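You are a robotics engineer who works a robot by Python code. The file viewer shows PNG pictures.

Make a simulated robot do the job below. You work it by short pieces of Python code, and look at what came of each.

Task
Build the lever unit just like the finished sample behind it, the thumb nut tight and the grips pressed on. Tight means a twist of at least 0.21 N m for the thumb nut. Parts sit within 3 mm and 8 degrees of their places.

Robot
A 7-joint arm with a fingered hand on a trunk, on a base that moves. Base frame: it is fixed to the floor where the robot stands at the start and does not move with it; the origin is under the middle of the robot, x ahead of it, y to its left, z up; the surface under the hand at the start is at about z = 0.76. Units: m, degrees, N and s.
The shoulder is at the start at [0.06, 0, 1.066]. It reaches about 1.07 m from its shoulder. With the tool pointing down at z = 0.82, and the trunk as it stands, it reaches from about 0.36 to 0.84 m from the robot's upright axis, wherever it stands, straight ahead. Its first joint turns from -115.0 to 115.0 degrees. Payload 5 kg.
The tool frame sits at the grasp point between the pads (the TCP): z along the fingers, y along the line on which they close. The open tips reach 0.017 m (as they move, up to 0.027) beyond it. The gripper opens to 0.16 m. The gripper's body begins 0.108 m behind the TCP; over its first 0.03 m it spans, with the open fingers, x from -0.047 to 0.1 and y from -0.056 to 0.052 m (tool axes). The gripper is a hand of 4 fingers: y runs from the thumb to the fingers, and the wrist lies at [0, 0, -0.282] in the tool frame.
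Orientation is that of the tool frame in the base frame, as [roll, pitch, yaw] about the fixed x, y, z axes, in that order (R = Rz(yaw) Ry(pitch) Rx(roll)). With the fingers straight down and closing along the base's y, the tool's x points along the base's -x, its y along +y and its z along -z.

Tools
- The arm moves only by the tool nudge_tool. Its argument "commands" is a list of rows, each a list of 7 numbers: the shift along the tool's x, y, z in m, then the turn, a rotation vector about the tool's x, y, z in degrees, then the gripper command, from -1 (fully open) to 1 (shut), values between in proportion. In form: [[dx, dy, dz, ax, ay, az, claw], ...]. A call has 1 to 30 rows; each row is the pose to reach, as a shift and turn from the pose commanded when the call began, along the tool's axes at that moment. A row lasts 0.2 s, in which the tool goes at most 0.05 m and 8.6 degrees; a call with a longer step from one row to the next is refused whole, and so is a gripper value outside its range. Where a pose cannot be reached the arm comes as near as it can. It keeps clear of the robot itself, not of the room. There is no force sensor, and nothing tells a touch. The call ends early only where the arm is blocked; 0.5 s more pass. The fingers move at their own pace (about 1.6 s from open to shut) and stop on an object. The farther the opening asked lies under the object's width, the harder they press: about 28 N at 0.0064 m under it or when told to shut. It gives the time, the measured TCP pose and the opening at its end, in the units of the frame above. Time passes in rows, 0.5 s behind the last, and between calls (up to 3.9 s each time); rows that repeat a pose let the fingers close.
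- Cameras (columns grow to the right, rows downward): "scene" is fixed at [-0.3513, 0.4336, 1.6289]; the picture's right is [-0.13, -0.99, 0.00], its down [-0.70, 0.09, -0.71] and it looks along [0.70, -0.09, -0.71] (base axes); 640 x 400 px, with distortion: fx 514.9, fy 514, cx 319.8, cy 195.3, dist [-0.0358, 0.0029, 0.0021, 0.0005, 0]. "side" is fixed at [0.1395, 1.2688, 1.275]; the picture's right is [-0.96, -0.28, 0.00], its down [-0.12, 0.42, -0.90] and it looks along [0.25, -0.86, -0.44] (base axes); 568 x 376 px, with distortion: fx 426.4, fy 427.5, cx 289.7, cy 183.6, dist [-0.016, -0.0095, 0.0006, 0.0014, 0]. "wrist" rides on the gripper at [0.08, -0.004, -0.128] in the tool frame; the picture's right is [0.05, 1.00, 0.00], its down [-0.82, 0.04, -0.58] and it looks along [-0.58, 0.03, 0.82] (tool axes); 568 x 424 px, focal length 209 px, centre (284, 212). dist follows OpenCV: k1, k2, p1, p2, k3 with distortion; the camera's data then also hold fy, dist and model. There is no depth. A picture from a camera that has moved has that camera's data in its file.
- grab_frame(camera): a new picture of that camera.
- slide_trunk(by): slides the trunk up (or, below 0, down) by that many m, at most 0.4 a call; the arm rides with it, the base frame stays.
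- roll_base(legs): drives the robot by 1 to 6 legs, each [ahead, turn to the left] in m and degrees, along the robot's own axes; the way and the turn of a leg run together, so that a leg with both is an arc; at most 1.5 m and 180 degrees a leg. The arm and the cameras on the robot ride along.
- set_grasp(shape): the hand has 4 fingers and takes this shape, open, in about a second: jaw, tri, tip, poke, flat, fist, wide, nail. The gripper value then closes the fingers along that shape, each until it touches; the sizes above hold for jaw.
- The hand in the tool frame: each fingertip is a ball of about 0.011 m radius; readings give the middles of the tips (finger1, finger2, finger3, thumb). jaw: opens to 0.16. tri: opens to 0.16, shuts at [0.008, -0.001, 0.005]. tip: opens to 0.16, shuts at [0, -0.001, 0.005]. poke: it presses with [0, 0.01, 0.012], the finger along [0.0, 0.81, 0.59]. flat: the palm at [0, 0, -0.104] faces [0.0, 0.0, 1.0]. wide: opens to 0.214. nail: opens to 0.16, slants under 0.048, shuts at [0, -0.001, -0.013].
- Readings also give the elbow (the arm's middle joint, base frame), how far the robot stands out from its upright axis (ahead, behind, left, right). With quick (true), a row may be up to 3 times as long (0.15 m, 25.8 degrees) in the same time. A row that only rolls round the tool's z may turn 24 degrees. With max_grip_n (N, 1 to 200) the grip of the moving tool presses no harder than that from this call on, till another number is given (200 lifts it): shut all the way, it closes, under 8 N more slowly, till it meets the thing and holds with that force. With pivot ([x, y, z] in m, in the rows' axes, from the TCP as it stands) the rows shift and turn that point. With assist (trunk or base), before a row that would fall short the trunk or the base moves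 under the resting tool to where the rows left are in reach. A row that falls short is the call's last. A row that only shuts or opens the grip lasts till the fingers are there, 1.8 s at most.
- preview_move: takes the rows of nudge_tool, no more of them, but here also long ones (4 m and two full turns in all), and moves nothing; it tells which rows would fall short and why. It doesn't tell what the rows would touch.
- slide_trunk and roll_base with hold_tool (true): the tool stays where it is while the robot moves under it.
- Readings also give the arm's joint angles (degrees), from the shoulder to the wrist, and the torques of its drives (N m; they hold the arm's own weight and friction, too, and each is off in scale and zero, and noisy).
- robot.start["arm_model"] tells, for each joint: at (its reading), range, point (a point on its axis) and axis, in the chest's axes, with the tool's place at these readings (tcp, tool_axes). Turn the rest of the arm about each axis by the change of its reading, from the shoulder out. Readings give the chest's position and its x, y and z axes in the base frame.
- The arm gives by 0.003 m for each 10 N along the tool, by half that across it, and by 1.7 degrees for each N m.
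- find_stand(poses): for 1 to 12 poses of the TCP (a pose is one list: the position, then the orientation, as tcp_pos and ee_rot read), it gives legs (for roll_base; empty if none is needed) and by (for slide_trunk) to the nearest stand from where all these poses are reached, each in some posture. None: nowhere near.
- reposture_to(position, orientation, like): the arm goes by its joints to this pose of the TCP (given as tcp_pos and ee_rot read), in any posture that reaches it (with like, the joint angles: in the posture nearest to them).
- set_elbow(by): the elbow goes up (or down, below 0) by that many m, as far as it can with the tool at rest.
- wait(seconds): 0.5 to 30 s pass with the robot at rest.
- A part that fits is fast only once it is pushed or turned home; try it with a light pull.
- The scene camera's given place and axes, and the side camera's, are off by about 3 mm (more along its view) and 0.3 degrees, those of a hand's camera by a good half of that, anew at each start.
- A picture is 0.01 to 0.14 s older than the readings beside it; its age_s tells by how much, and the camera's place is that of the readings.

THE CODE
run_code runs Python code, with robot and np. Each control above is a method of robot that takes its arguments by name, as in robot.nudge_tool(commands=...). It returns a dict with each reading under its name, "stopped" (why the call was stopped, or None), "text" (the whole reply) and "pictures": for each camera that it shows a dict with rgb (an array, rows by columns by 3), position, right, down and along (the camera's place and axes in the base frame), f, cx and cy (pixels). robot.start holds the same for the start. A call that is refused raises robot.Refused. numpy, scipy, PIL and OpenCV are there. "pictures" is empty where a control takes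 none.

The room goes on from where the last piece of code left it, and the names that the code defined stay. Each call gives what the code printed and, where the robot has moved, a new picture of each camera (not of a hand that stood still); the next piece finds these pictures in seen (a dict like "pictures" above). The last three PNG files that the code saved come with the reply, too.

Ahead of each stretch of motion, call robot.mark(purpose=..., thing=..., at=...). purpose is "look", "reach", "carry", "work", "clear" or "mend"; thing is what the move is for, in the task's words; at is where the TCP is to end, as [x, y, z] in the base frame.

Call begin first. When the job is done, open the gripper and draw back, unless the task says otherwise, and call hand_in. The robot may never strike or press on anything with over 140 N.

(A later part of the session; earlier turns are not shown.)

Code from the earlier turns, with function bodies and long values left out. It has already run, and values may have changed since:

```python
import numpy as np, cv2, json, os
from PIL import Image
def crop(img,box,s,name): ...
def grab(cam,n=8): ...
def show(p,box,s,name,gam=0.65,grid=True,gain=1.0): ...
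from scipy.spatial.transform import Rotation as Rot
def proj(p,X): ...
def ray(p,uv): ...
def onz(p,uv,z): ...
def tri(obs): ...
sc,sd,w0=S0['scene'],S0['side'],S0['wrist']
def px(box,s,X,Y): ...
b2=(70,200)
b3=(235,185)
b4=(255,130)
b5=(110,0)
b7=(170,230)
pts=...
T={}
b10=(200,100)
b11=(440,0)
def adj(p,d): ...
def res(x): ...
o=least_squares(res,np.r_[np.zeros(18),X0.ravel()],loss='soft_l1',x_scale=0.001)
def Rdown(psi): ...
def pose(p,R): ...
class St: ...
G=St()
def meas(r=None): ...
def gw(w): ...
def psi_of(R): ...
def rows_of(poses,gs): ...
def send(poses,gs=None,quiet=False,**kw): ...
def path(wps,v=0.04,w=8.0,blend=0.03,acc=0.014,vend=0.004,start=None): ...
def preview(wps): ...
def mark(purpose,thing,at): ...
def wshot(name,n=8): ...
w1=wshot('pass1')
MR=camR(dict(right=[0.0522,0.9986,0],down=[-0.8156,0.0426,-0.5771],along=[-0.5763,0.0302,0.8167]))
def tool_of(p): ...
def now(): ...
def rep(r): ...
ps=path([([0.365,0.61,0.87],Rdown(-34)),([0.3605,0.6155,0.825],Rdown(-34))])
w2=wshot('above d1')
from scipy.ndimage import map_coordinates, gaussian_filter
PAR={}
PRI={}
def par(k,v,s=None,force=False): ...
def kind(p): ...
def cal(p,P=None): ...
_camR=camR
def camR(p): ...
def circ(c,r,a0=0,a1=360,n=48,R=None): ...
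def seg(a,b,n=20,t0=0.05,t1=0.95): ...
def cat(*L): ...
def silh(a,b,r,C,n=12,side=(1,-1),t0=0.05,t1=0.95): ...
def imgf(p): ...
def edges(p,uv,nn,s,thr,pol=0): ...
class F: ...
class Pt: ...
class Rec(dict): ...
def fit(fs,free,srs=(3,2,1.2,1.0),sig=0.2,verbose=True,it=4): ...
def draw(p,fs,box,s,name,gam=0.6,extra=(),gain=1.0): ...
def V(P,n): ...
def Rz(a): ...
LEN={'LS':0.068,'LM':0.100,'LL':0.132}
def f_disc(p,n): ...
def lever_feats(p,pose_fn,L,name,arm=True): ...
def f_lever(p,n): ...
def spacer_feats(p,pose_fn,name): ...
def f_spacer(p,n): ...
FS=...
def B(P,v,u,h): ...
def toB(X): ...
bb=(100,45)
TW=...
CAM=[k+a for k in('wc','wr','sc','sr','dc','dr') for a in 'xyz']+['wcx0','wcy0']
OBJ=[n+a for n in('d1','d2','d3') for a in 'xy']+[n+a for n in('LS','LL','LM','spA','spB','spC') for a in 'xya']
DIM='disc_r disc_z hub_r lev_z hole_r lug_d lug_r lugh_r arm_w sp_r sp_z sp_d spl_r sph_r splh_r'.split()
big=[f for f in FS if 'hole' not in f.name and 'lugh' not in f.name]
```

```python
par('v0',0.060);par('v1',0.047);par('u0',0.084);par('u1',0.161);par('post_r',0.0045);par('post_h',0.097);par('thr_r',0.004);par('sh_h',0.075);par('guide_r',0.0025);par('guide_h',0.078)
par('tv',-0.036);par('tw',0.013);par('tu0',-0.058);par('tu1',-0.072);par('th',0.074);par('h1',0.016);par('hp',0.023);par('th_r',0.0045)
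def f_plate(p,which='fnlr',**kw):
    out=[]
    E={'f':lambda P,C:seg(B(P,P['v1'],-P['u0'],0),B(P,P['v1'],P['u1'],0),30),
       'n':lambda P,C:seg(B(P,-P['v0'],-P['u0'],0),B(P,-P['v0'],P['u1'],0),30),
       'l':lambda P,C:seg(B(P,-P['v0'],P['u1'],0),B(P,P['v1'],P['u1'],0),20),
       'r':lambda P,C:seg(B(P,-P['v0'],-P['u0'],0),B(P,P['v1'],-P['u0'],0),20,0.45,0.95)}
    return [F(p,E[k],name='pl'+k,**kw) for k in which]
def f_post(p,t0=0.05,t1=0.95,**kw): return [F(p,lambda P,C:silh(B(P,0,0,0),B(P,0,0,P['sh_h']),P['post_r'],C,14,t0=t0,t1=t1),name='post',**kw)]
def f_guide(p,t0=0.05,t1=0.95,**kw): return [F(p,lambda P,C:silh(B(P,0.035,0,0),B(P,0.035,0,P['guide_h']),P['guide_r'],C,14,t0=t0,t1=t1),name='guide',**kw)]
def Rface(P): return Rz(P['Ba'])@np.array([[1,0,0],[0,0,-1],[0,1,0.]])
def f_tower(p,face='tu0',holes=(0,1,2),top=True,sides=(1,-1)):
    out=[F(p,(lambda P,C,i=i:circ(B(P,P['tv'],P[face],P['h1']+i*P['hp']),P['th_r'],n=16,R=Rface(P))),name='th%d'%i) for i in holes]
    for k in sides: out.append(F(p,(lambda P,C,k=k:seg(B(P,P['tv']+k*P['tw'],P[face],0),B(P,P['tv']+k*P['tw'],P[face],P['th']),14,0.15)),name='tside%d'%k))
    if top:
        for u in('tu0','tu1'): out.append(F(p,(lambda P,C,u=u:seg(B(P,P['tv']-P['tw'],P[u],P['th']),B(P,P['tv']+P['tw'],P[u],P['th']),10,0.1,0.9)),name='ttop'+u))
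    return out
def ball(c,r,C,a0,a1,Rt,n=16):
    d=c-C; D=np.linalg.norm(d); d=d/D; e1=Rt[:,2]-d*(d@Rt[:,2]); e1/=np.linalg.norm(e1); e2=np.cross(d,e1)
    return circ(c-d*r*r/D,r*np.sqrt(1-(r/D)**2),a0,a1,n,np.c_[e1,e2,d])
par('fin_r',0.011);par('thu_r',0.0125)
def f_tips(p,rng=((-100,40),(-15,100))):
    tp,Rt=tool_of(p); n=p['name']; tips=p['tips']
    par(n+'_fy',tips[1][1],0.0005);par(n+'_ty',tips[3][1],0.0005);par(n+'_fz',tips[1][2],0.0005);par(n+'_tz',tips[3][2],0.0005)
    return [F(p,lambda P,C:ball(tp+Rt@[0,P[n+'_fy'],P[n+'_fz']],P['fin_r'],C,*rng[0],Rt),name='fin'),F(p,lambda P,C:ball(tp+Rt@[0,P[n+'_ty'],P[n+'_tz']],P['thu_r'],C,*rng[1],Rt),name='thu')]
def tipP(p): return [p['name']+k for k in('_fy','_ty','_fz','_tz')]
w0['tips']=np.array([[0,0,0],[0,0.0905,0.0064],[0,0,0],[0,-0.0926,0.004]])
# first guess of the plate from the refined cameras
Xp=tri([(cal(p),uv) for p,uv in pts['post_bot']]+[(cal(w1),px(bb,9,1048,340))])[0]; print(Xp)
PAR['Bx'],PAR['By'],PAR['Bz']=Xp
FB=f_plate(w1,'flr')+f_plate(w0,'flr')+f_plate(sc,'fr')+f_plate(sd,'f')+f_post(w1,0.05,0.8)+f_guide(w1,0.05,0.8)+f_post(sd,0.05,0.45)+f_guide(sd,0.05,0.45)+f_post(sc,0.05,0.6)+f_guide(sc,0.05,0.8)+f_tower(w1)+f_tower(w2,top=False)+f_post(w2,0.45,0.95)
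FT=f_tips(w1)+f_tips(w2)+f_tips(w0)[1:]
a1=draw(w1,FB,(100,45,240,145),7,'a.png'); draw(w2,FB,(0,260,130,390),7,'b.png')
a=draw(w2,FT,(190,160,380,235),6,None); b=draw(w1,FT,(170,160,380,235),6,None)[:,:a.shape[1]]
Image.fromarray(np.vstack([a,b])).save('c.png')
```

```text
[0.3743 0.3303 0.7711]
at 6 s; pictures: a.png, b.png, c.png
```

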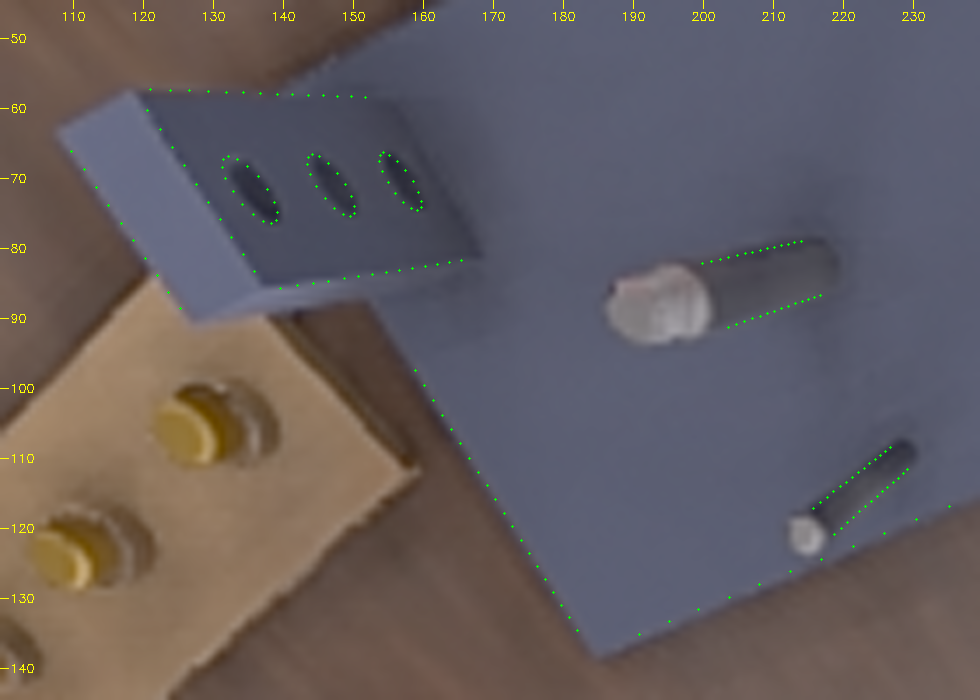

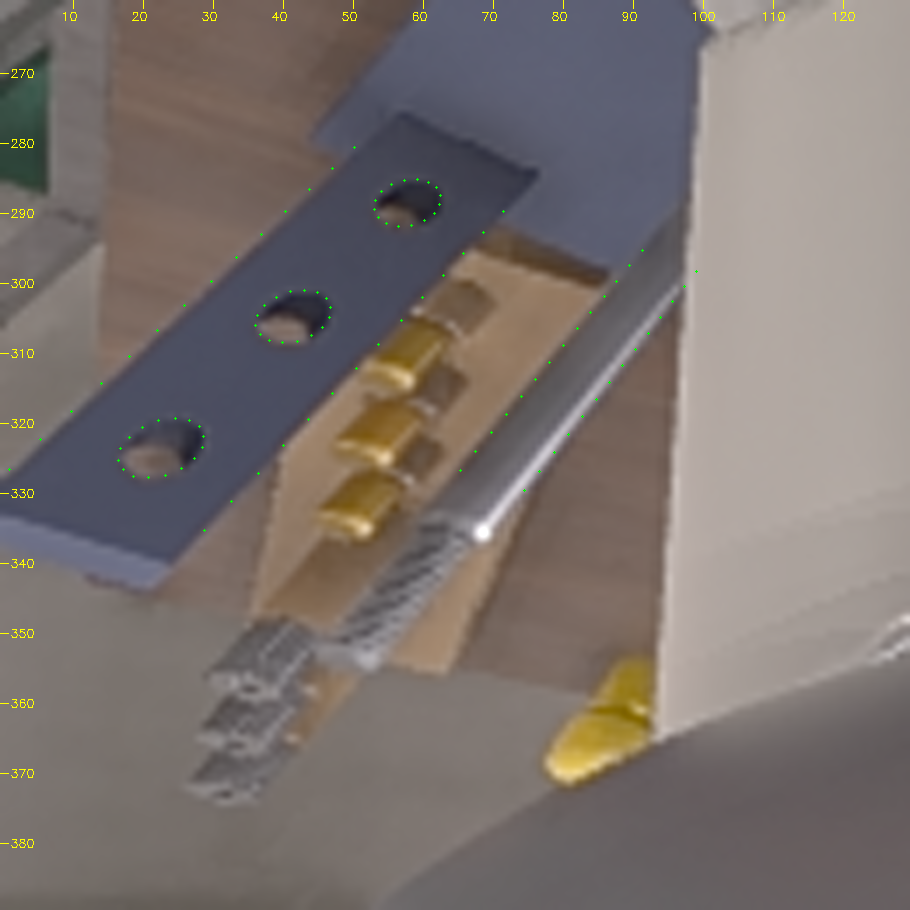

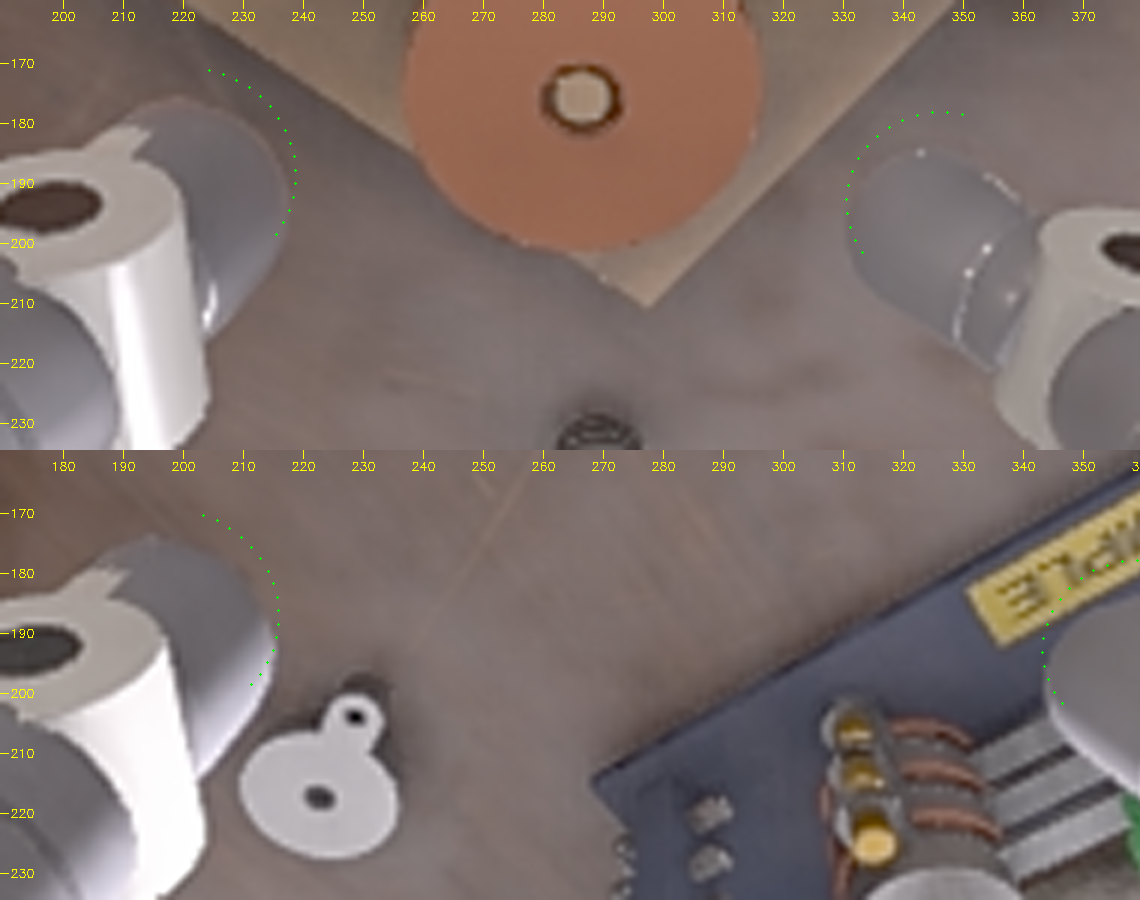

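```python
def far_arc(c,r,C,half=85,n=24,R=None):
    E=np.eye(3) if R is None else R; d=E.T@(np.array(c)-C); a=np.degrees(np.arctan2(d[1],d[0])); return circ(c,r,a-half,a+half,n,R)
par('disc_t',0.003,0.001)
def f_disc(p,n): return [F(p,lambda P,C:far_arc([P[n+'x'],P[n+'y'],P['disc_z']],P['disc_r'],C,95),name=n)]
FS=[f for f in FS if f.name not in('d1','d2','d3')]
for n in('d1','d2','d3'): FS+=f_disc(w2,n)
for f in FS+FB:
    if kind(f.p)!='w': f.w=0.4
BP='Bx By Bz Ba v1 u0 u1 post_r guide_r tv tw tu0 tu1 th h1 hp th_r'.split()
PRI['tv']=(-0.036,0.0003)
fit(FS+FB,CAM+OBJ+DIM+BP,srs=(2,1.2),verbose=1)
# tips: associate with a temporary shift
save=dict(PAR); PAR['wcx']+=0.004
for f in FT: f.assoc(3)
PAR.update(save)
TP=tipP(w0)+tipP(w1)+tipP(w2)+['fin_r','thu_r']
PRI['fin_r']=(0.011,0.0005);PRI['thu_r']=(0.0125,0.0007)
fit(FS+FB+FT,CAM+OBJ+DIM+BP+TP,srs=(0,0,1.5,1.0),verbose=1,it=8)
a=draw(w2,FT,(190,160,380,235),6,None); b=draw(w1,FT,(170,160,380,235),5,None); c=draw(w0,FT,(120,160,200,220),6,None)
def vs(*L):
    w=max(x.shape[1] for x in L); return np.vstack([np.pad(x,((0,4),(0,w-x.shape[1]),(0,0))) for x in L])
def hs(*L):
    h=max(x.shape[0] for x in L); return np.hstack([np.pad(x,((0,h-x.shape[0]),(0,4),(0,0))) for x in L])
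def sv(a,n): Image.fromarray(a).save(n)
sv(vs(a,b,c),'c.png')
```

```text
wcx=-3.22±0.70  wcy=-1.47±0.79  wcz=-1.04±1.37  wrx=1.35±0.41  wry=0.45±0.64  wrz=-0.70±1.21  scx=10.21±1.31  scy=-0.89±1.76  scz=-7.40±1.63  srx=-1.92±0.83  sry=0.82±1.08  srz=4.25±1.23  dcx=0.93±1.24  dcy=-1.33±1.44  dcz=3.98±1.76  drx=5.54±1.83  dry=2.34±1.43  drz=0.98±1.25  wcx0=-329.54±163.12  wcy0=-1078.76±121.00  d1x=364.35±15.33  d1y=612.82±8.77  d2x=292.86±0.57  d2y=585.77±14.48  d3x=221.96±14.82  d3y=558.76±20.19  LSx=350.44±0.48  LSy=679.71±0.80  LSa=366.31±1.36  LLx=278.40±0.54  LLy=652.20±0.88  LLa=366.90±1.99  LMx=206.40±0.60  LMy=624.76±0.96  LMa=369.58±3.08  spAx=441.41±0.45  spAy=798.46±0.71  spAa=-2607.25±1.88  spBx=586.43±0.63  spBy=258.59±0.62  spBa=2453.39±3.10  spCx=695.58±0.68  spCy=204.28±0.53  spCa=1813.35±3.87  disc_r=26.84±5.68  disc_z=782.71±36.36  hub_r=24.96±0.03  lev_z=784.01±1.38  hole_r=5.27±0.02  lug_d=36.12±0.07  lug_r=8.99±0.04  lugh_r=3.28±0.04  arm_w=6.04±0.03  sp_r=25.08±0.03  sp_z=776.00±1.38  sp_d=35.08±0.07  spl_r=8.00±0.04  sph_r=5.04±0.04  splh_r=3.41±0.04  Bx=373.02±0.63  By=330.83±0.82  Bz=770.51±1.40  Ba=152.03±1.32  v1=48.14±0.07  u0=84.44±0.18  u1=160.48±0.18  post_r=4.62±0.03  guide_r=2.42±0.05  tv=-35.83±0.05  tw=12.85±0.03  tu0=-56.51±0.18  tu1=-70.32±0.22  th=76.50±0.26  h1=17.06±0.23  hp=22.90±0.05  th_r=4.22±0.03
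wcx=-0.96±0.29  wcy=-1.65±0.31  wcz=1.54±0.51  wrx=0.63±0.36  wry=0.42±0.62  wrz=1.03±0.66  scx=6.88±0.96  scy=-0.11±1.17  scz=-9.11±1.21  srx=-1.01±0.80  sry=0.61±1.07  srz=3.23±0.80  dcx=0.37±0.97  dcy=1.17±1.14  dcz=3.12±1.44  drx=6.75±1.80  dry=3.21±1.42  drz=-0.86±0.80  wcx0=-506.28±156.14  wcy0=-1167.19±120.12  d1x=362.47±15.36  d1y=614.07±8.74  d2x=290.95±0.31  d2y=587.14±14.44  d3x=220.09±14.81  d3y=560.31±20.12  LSx=348.85±0.21  LSy=680.99±0.29  LSa=364.98±0.96  LLx=276.57±0.23  LLy=653.51±0.32  LLa=364.86±1.78  LMx=204.41±0.30  LMy=626.09±0.40  LMa=367.75±2.97  spAx=440.27±0.23  spAy=799.92±0.27  spAa=-2608.28±1.64  spBx=584.45±0.31  spBy=258.94±0.30  spBa=2452.16±2.98  spCx=693.64±0.36  spCy=204.44±0.32  spCa=1811.64±3.77  disc_r=26.82±5.68  disc_z=780.27±36.37  hub_r=25.02±0.02  lev_z=781.07±0.49  hole_r=5.28±0.02  lug_d=36.23±0.06  lug_r=9.01±0.05  lugh_r=3.29±0.04  arm_w=6.06±0.03  sp_r=25.13±0.03  sp_z=773.11±0.51  sp_d=35.16±0.06  spl_r=8.01±0.04  sph_r=5.03±0.04  splh_r=3.41±0.04  Bx=370.80±0.28  By=331.65±0.34  Bz=767.36±0.50  Ba=150.38±0.86  v1=48.29±0.07  u0=84.69±0.18  u1=160.62±0.18  post_r=4.61±0.03  guide_r=2.41±0.05  tv=-35.88±0.05  tw=12.86±0.03  tu0=-56.70±0.18  tu1=-70.51±0.21  th=76.83±0.25  h1=17.23±0.22  hp=22.95±0.05  th_r=4.23±0.03  start_fy=90.50±0.50  start_ty=-92.63±0.32  start_fz=6.40±0.50  start_tz=4.49±0.26  pass1_fy=54.47±0.33  pass1_ty=-63.86±0.26  pass1_fz=8.45±0.28  pass1_tz=3.53±0.27  above d1_fy=44.21±0.31  above d1_ty=-47.36±0.24  above d1_fz=5.30±0.27  above d1_tz=3.73±0.26  fin_r=10.42±0.12  thu_r=12.51±0.11
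at 6 s; pictures: c.png
```

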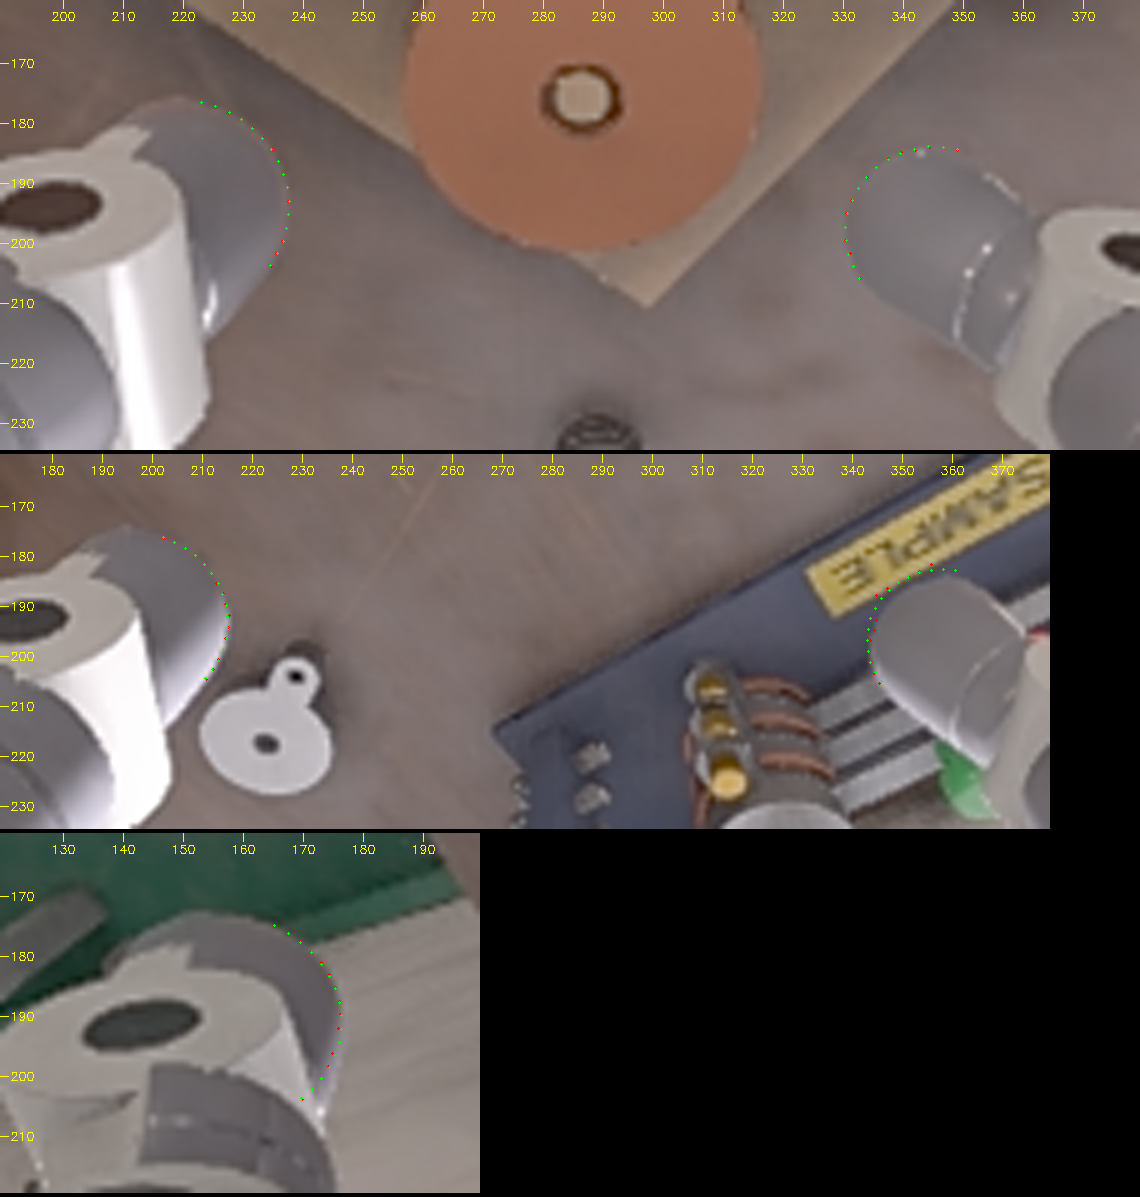

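```python
PRI['disc_r']=(0.0269,0.0001)
for p in(sc,sd):
    for n in('d1','d2','d3'):
        f=f_disc(p,n)[0]; f.w=0.4; FS.append(f)
fit(FS+FB+FT,CAM+OBJ+DIM+BP+TP,srs=(1.0,),verbose=0)
print({k:round(PAR[k]*1e3,2) for k in('d1x','d1y','disc_z','disc_r','lev_z')})
def ctri(ob): 
    X,f=tri([(cal(p),uv) for p,uv in ob]); return X,f.round(1)
print('tray corner',ctri([(w0,px(b11,9,270,521)),(sc,px(b2,6,777,213)),(w2,(297.5,210.6)),(sd,px(b7,5,425,111))]))
print('tray corner NR',ctri([(sc,px(b2,6,1015,701)),(w2,(44.5,45)),(sd,px(b7,5,980,86))]))
print('table corner',ctri([(w0,px(b10,8,228,961)),(w1,(204.5,293)),(sd,px((155,145),9,305,33))]))
print('table corner NR',ctri([(w0,px(b5,5,15,140)),(w1,(6,158)),(sd,px(b4,10,718,145))]))
```

```text
{'d1x': np.float64(362.64), 'd1y': np.float64(614.04), 'disc_z': np.float64(779.94), 'disc_r': np.float64(26.89), 'lev_z': np.float64(781.11)}
tray corner (array([0.4091, 0.6007, 0.7672]), array([-0.3, -0.1, -0. , -0.3,  0.3, -0.1,  0.4, -0.2]))
tray corner NR (array([0.1946, 0.5182, 0.7667]), array([ 0.2, -0.1,  0.1, -0.1,  0.1, -0.3]))
table corner (array([0.8303, 0.1038, 0.7567]), array([ 0.2,  0. , -0.2, -0.2, -0.2, -0.1]))
table corner NR (array([ 0.3995, -0.0602,  0.7583]), array([-0.1,  0.1,  0.1, -0.2, -0. , -0.4]))
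at 6 s; pictures: none, as the robot has not moved
```

```python
def comp(p,R):
    """command that should give the measured pose (p,R), using the present tracking error"""
    return np.array(p,float)-(G.mp-G.p), (G.R@G.mR.T)@R
def grip(g,n=None,rows=1,**kw):
    if n is not None: kw['max_grip_n']=n
    return send([(G.p.copy(),G.R.copy())]*rows,g,**kw)
R=Rdown(-34); tgt=np.array([PAR['d1x'],PAR['d1y'],0.7855])+0.0007*R[:,1]
mark('reach','first friction disc',tgt)
pc,Rc=comp(tgt,R)
send(path([(pc+[0,0,0.02],Rc),(pc,Rc)],v=0.015,blend=0.01))
print(tgt,G.mp-tgt)
w3=wshot('at d1')
draw(w3,f_disc(w3,'d1'),(200,140,380,260),6,'a.png')
```

```text
t 6.6 stopped None tcp [0.3635 0.6145 0.7872] err mm [-1.47 -0.67  1.79] rot err [-0.07  0.05 -0.02] psi -33.81 w 0.0692 read-cam [-0.6  0.4 -1. ]
  tips [[0.0298, 0.125, -0.0149], [-0.0002, 0.0443, 0.0058], [-0.03, 0.1249, -0.0156], [-0.0001, -0.0475, 0.0039]]
  q [-54.1, 55.8, 16.9, 69.7, -34.8, 66.6, -1.4] tau [0.9, -29.84, 2.87, -6.35, 0.0, 0.12, -0.08] chest [-0.0, 0.0004, 1.0647]
[0.363  0.6146 0.7855] [ 0.0005 -0.0001  0.0017]
at 7 s; pictures: scene, wrist, side, a.png
```

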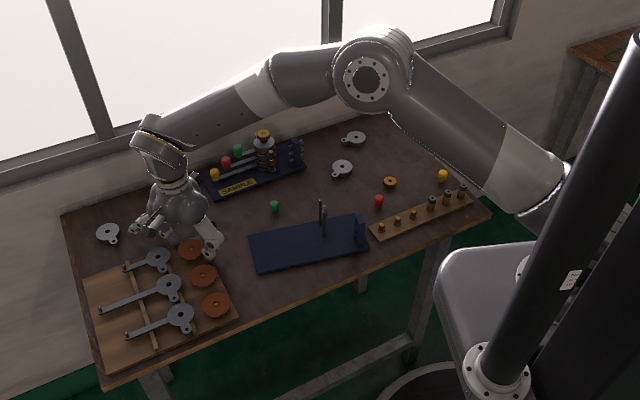

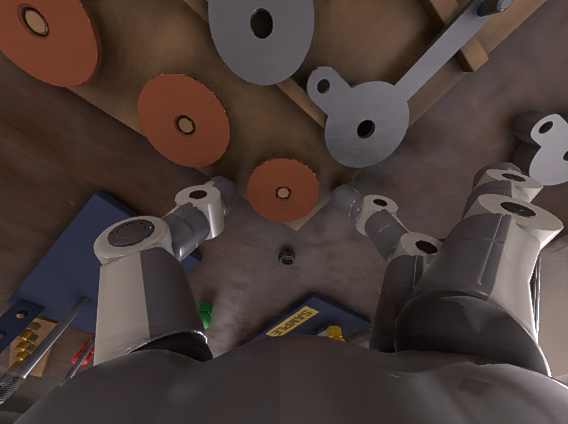

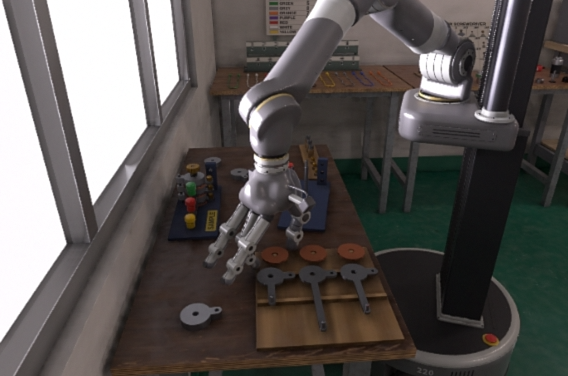

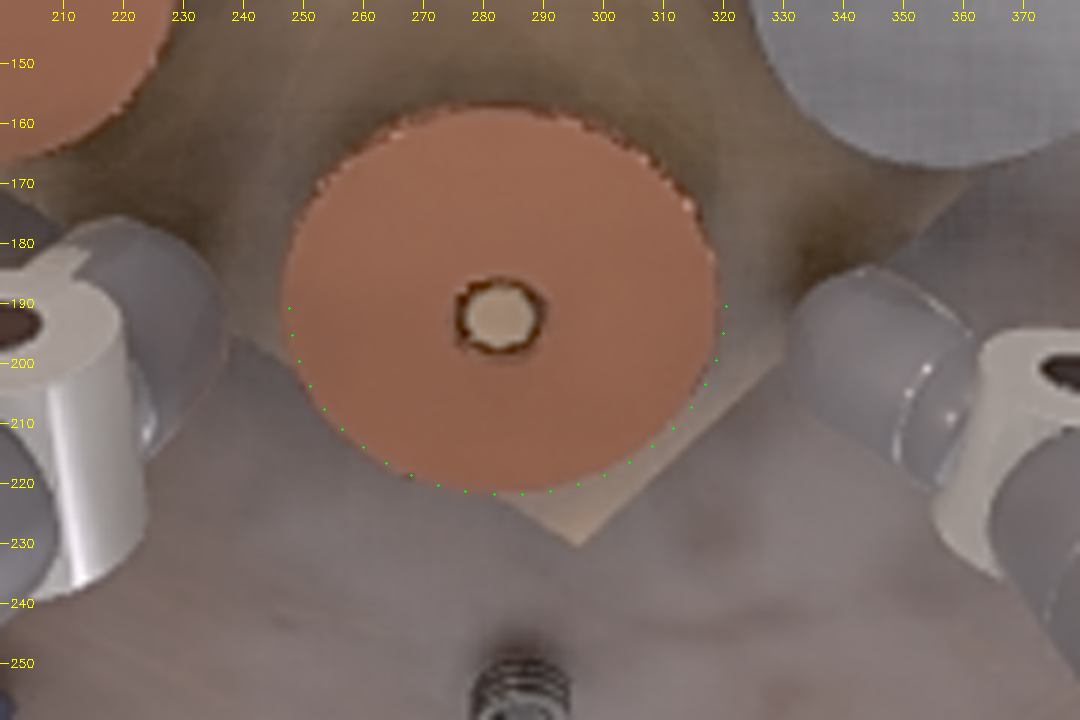

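```python
p,R=now(); print(p,(p-G.p)*1e3, w3['position'], seen['wrist']['position'])
w3b=wshot('at d1 b')
print(np.abs(w3b['avg']-w3['avg']).mean())
a=show(grab('side'),(230,190,340,280),6,None); b=show(grab('scene'),(130,200,240,280),6,None)
sv(hs(a,b),'a.png')
```

```text
[0.3635 0.6145 0.7872] [-1.472  -0.6688  1.7938] [0.2948 0.6561 0.9158] [0.2948 0.6561 0.9158]
1.0628467
at 7 s; pictures: a.png
```

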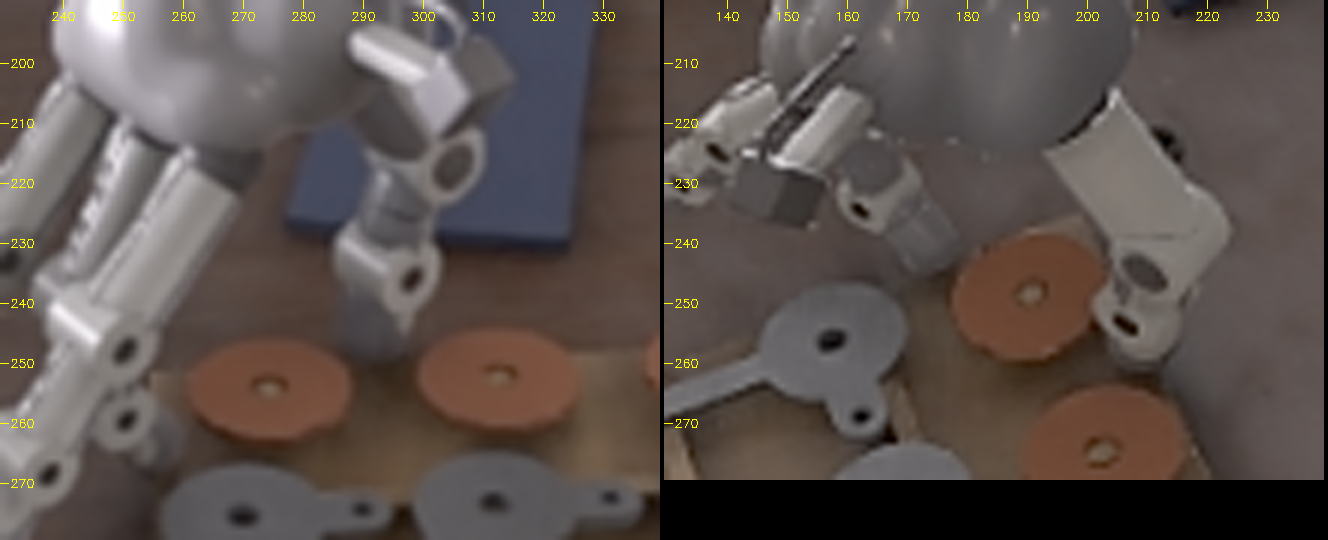

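```python
pc=G.p+np.array([-0.0005,-0.0003,-0.002])
send([(pc,G.R),(pc,G.R)],[gw(0.062),1.0],max_grip_n=10)
w4=wshot('grasp d1')
draw(w4,f_disc(w4,'d1'),(200,140,380,260),6,'a.png')
```

```text
t 7.5 stopped None tcp [0.3639 0.6142 0.7862] err mm [-0.56 -0.69  2.77] rot err [-0.4   0.27  0.01] psi -33.78 w 0.0531 read-cam [-0.5 -0.7 -0.5]
  tips [[0.0304, 0.1134, -0.0064], [0.0, 0.0328, 0.0041], [-0.03, 0.1132, -0.0063], [0.0004, -0.0381, 0.0031]]
  q [-54.1, 56.1, 16.8, 69.3, -34.9, 67.1, -1.7] tau [0.17, -28.38, 2.62, -5.56, 0.05, -0.44, -0.02] chest [-0.0001, 0.0002, 1.0646]
at 7 s; pictures: scene, wrist, side, a.png
```

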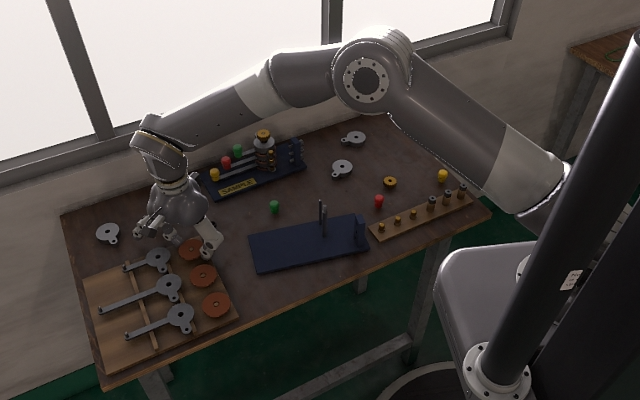

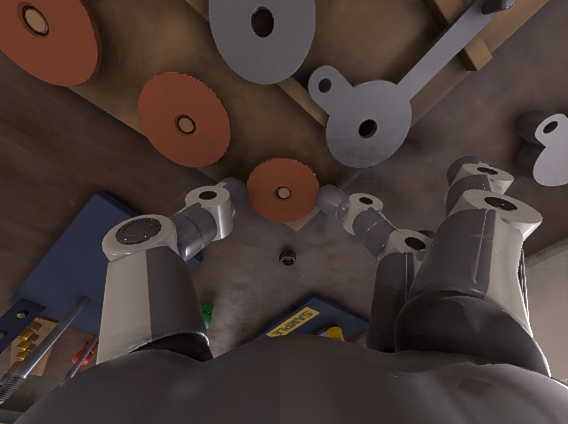

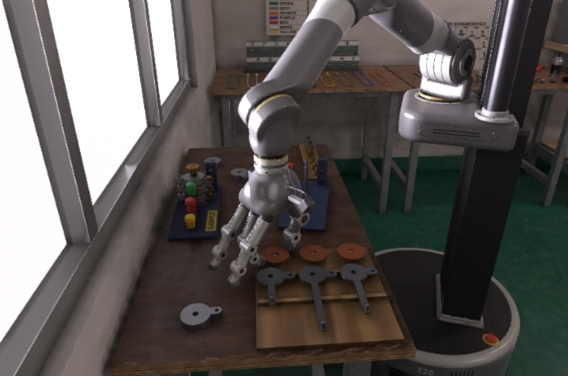

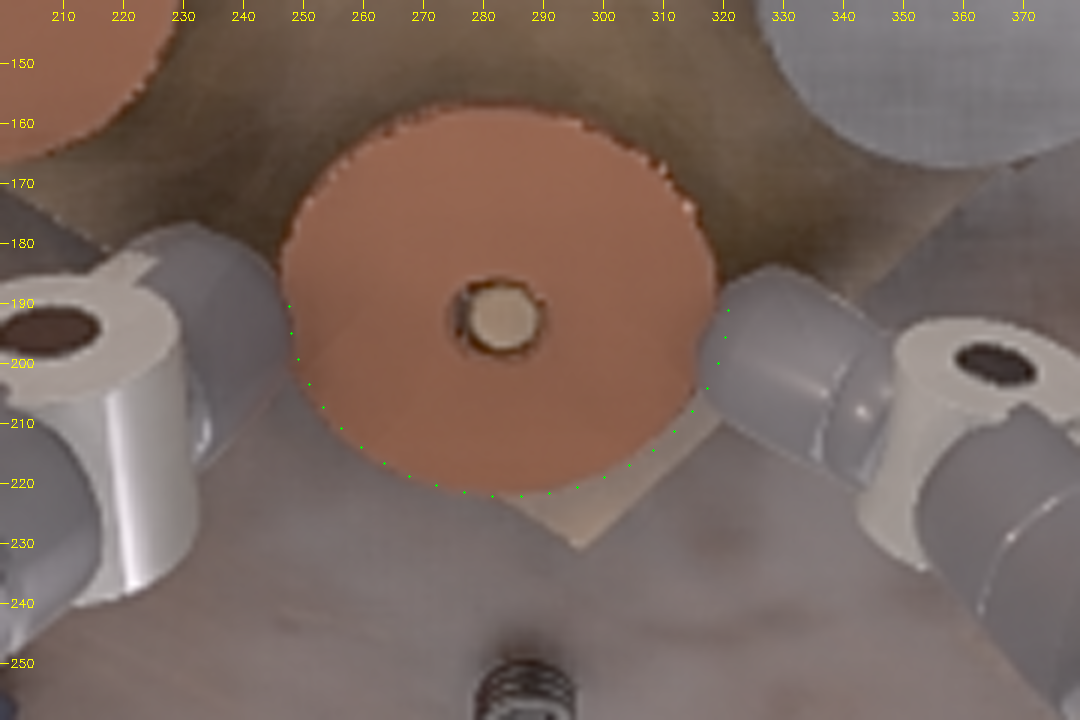

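```python
mark('carry','first friction disc',[PAR['Bx'],PAR['By'],0.787])
send(path([(G.p+[0,0,0.03],G.R)],v=0.012,vend=0.008))
w5=wshot('lift d1')
a=draw(w5,[],(200,140,380,260),6,'a.png')
a=show(grab('side'),(230,190,340,280),6,None); b=show(grab('scene'),(130,200,240,280),6,None)
sv(hs(a,b),'b.png')
```

```text
t 8.6 stopped None tcp [0.3632 0.6146 0.8125] err mm [-1.26 -0.31 -0.92] rot err [-0.11  0.08  0.1 ] psi -33.69 w 0.05 read-cam [0.2 0.  0.1]
  tips [[0.0301, 0.0989, 0.003], [-0.0004, 0.0337, 0.0054], [-0.0296, 0.0988, 0.0033], [0.0001, -0.0375, 0.0049]]
  q [-54.0, 53.7, 17.0, 69.5, -35.0, 69.4, -2.8] tau [-0.35, -30.56, 3.15, -7.66, -0.01, 0.1, -0.15] chest [0.0002, 0.0008, 1.0646]
at 9 s; pictures: scene, wrist, side, a.png, b.png
```

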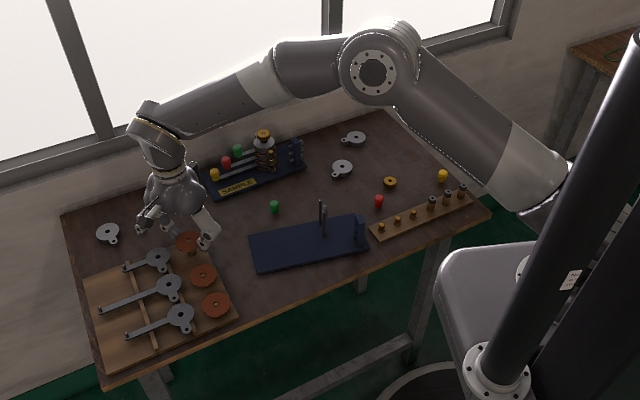

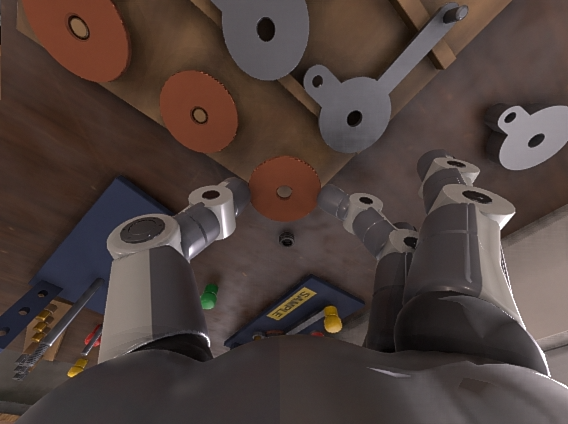

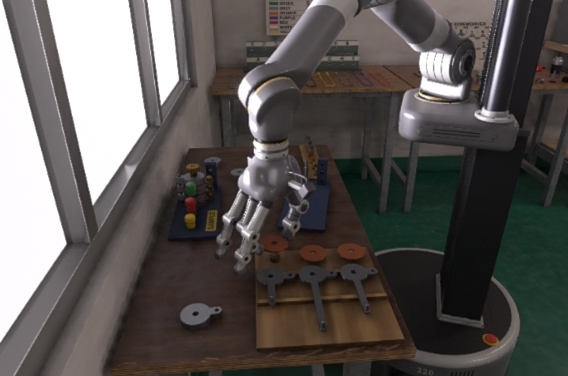

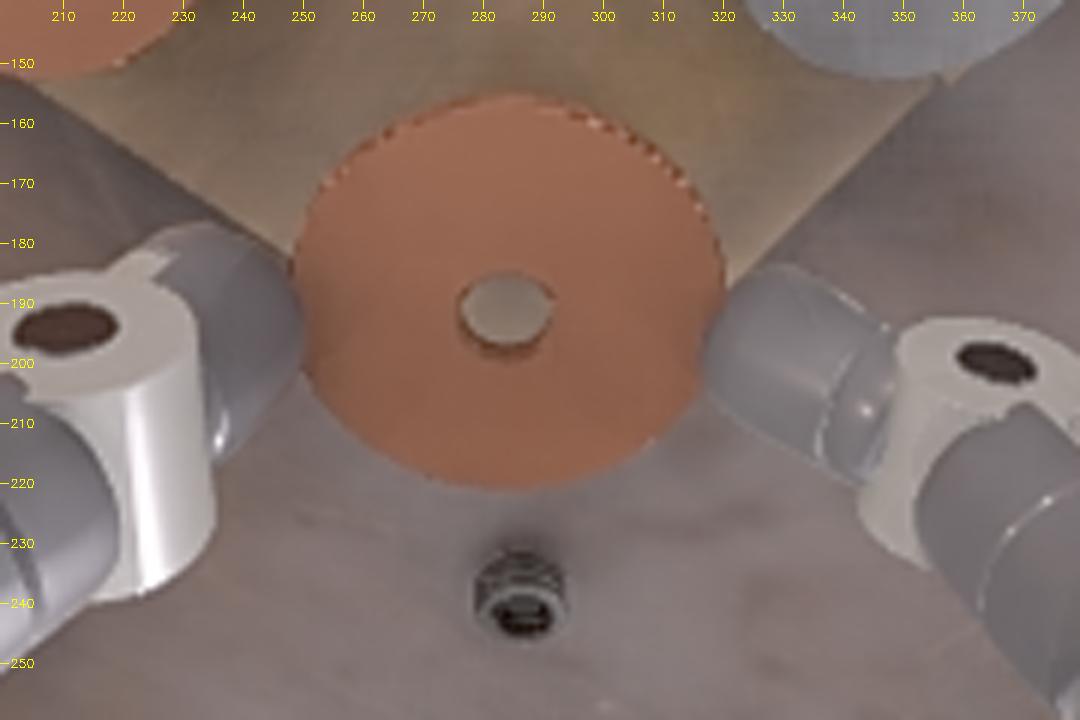

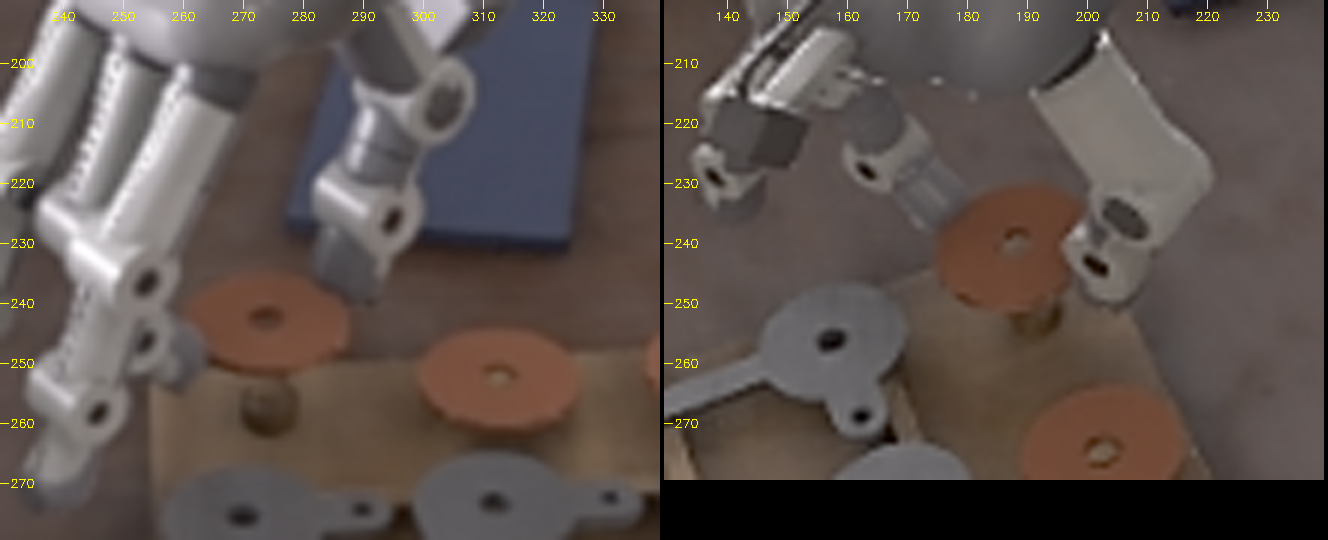

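```python
def Rxy(a,b): return cv2.Rodrigues(np.array([a,b,0.]))[0]
FLIP=np.diag([-1.,1,-1])
def held_pose(p,n):
    tp,Rt=tool_of(p)
    def fn(P): return tp+Rt@V(P,n), Rt@FLIP@Rxy(P[n+'p'],P[n+'q'])@Rz(P[n+'a'])
    return fn
def new_held(n,pos,a=0,tilt=0.03):
    for k,v in zip('xyz',pos): par(n+k,v,0.003,True)
    par(n+'p',0,tilt,True);par(n+'q',0,tilt,True);par(n+'a',a,None,True)
def HP(n,a=False): return [n+k for k in 'xyzpq']+([n+'a'] if a else [])
par('dh_r',0.0052)
def disc_feats(p,fn):
    def far(P,C): c,R=fn(P); return far_arc(c,P['disc_r'],C,68,30,R)
    def side(P,C):
        c,R=fn(P); d=R.T@(C-c); a=np.degrees(np.arctan2(d[1],d[0])); return cat(circ(c,P['disc_r'],a+68,a+80,4,R),circ(c,P['disc_r'],a-80,a-68,4,R))
    def near(P,C): c,R=fn(P); d=R.T@(C-c); a=np.degrees(np.arctan2(d[1],d[0])); return circ(c,P['disc_r'],a-60,a+60,30,R)
    def hole(P,C): c,R=fn(P); d=R.T@(C-c); a=np.degrees(np.arctan2(d[1],d[0])); return circ(c,P['dh_r'],a-85,a+85,12,R)
    return [F(p,far,name='far'),F(p,near,name='near',w=0.5),F(p,side,name='side'),F(p,hole,name='hole')]
new_held('H',[0,-0.001,0.0065])
fs=disc_feats(w5,held_pose(w5,'H'))
fit(fs,HP('H')+['dh_r'],srs=(2.5,1.5,1),verbose=2)
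draw(w5,fs,(235,145,335,230),10,'a.png')
R=Rdown(-10); tgt=np.array([PAR['Bx'],PAR['By'],0.8644+0.003+0.010])-R@V(PAR,'H')
print(tgt)
e=np.array([-0.0018,-0.0003,0.0005])
send(path([([0.365,0.56,0.90],Rdown(-30)),(tgt-e+[0,0,0.02],R),(tgt-e,R,0.012)]))
w6=wshot('d1 over post')
print(G.mp-tgt)
show(w6,(130,0,440,260),4,'b.png')
```

```text
Hx=1.81±0.14  Hy=-0.92±0.05  Hz=6.97±0.27  Hp=-6.55±4.75  Hq=-15.22±5.90  dh_r=5.47±0.06
lift d1/far n30 0.16(-0.01); lift d1/near n29 0.19(0.00); lift d1/side n8 0.32(0.03); lift d1/hole n12 0.31(-0.04)
[0.3727 0.3323 0.8844]
t 11.5 stopped None tcp [0.3763 0.3348 0.884 ] err mm [1.75 2.22 0.09] rot err [-0.1  -0.03 -0.1 ] psi -10.10 w 0.0497 read-cam [-0.3 -2.4 -0.9]
  tips [[0.0296, 0.0941, 0.0047], [0.0, 0.0324, 0.0037], [-0.0302, 0.0945, 0.0047], [-0.0001, -0.0378, 0.0039]]
  q [-25.6, 19.7, 24.0, 118.0, -25.2, 51.9, -37.1] tau [0.33, -18.06, 1.57, -6.09, 0.06, -0.05, -0.05] chest [-0.0, 0.0005, 1.0646]
[ 0.0036  0.0025 -0.0004]
at 11 s; pictures: scene, wrist, side, a.png, b.png
```

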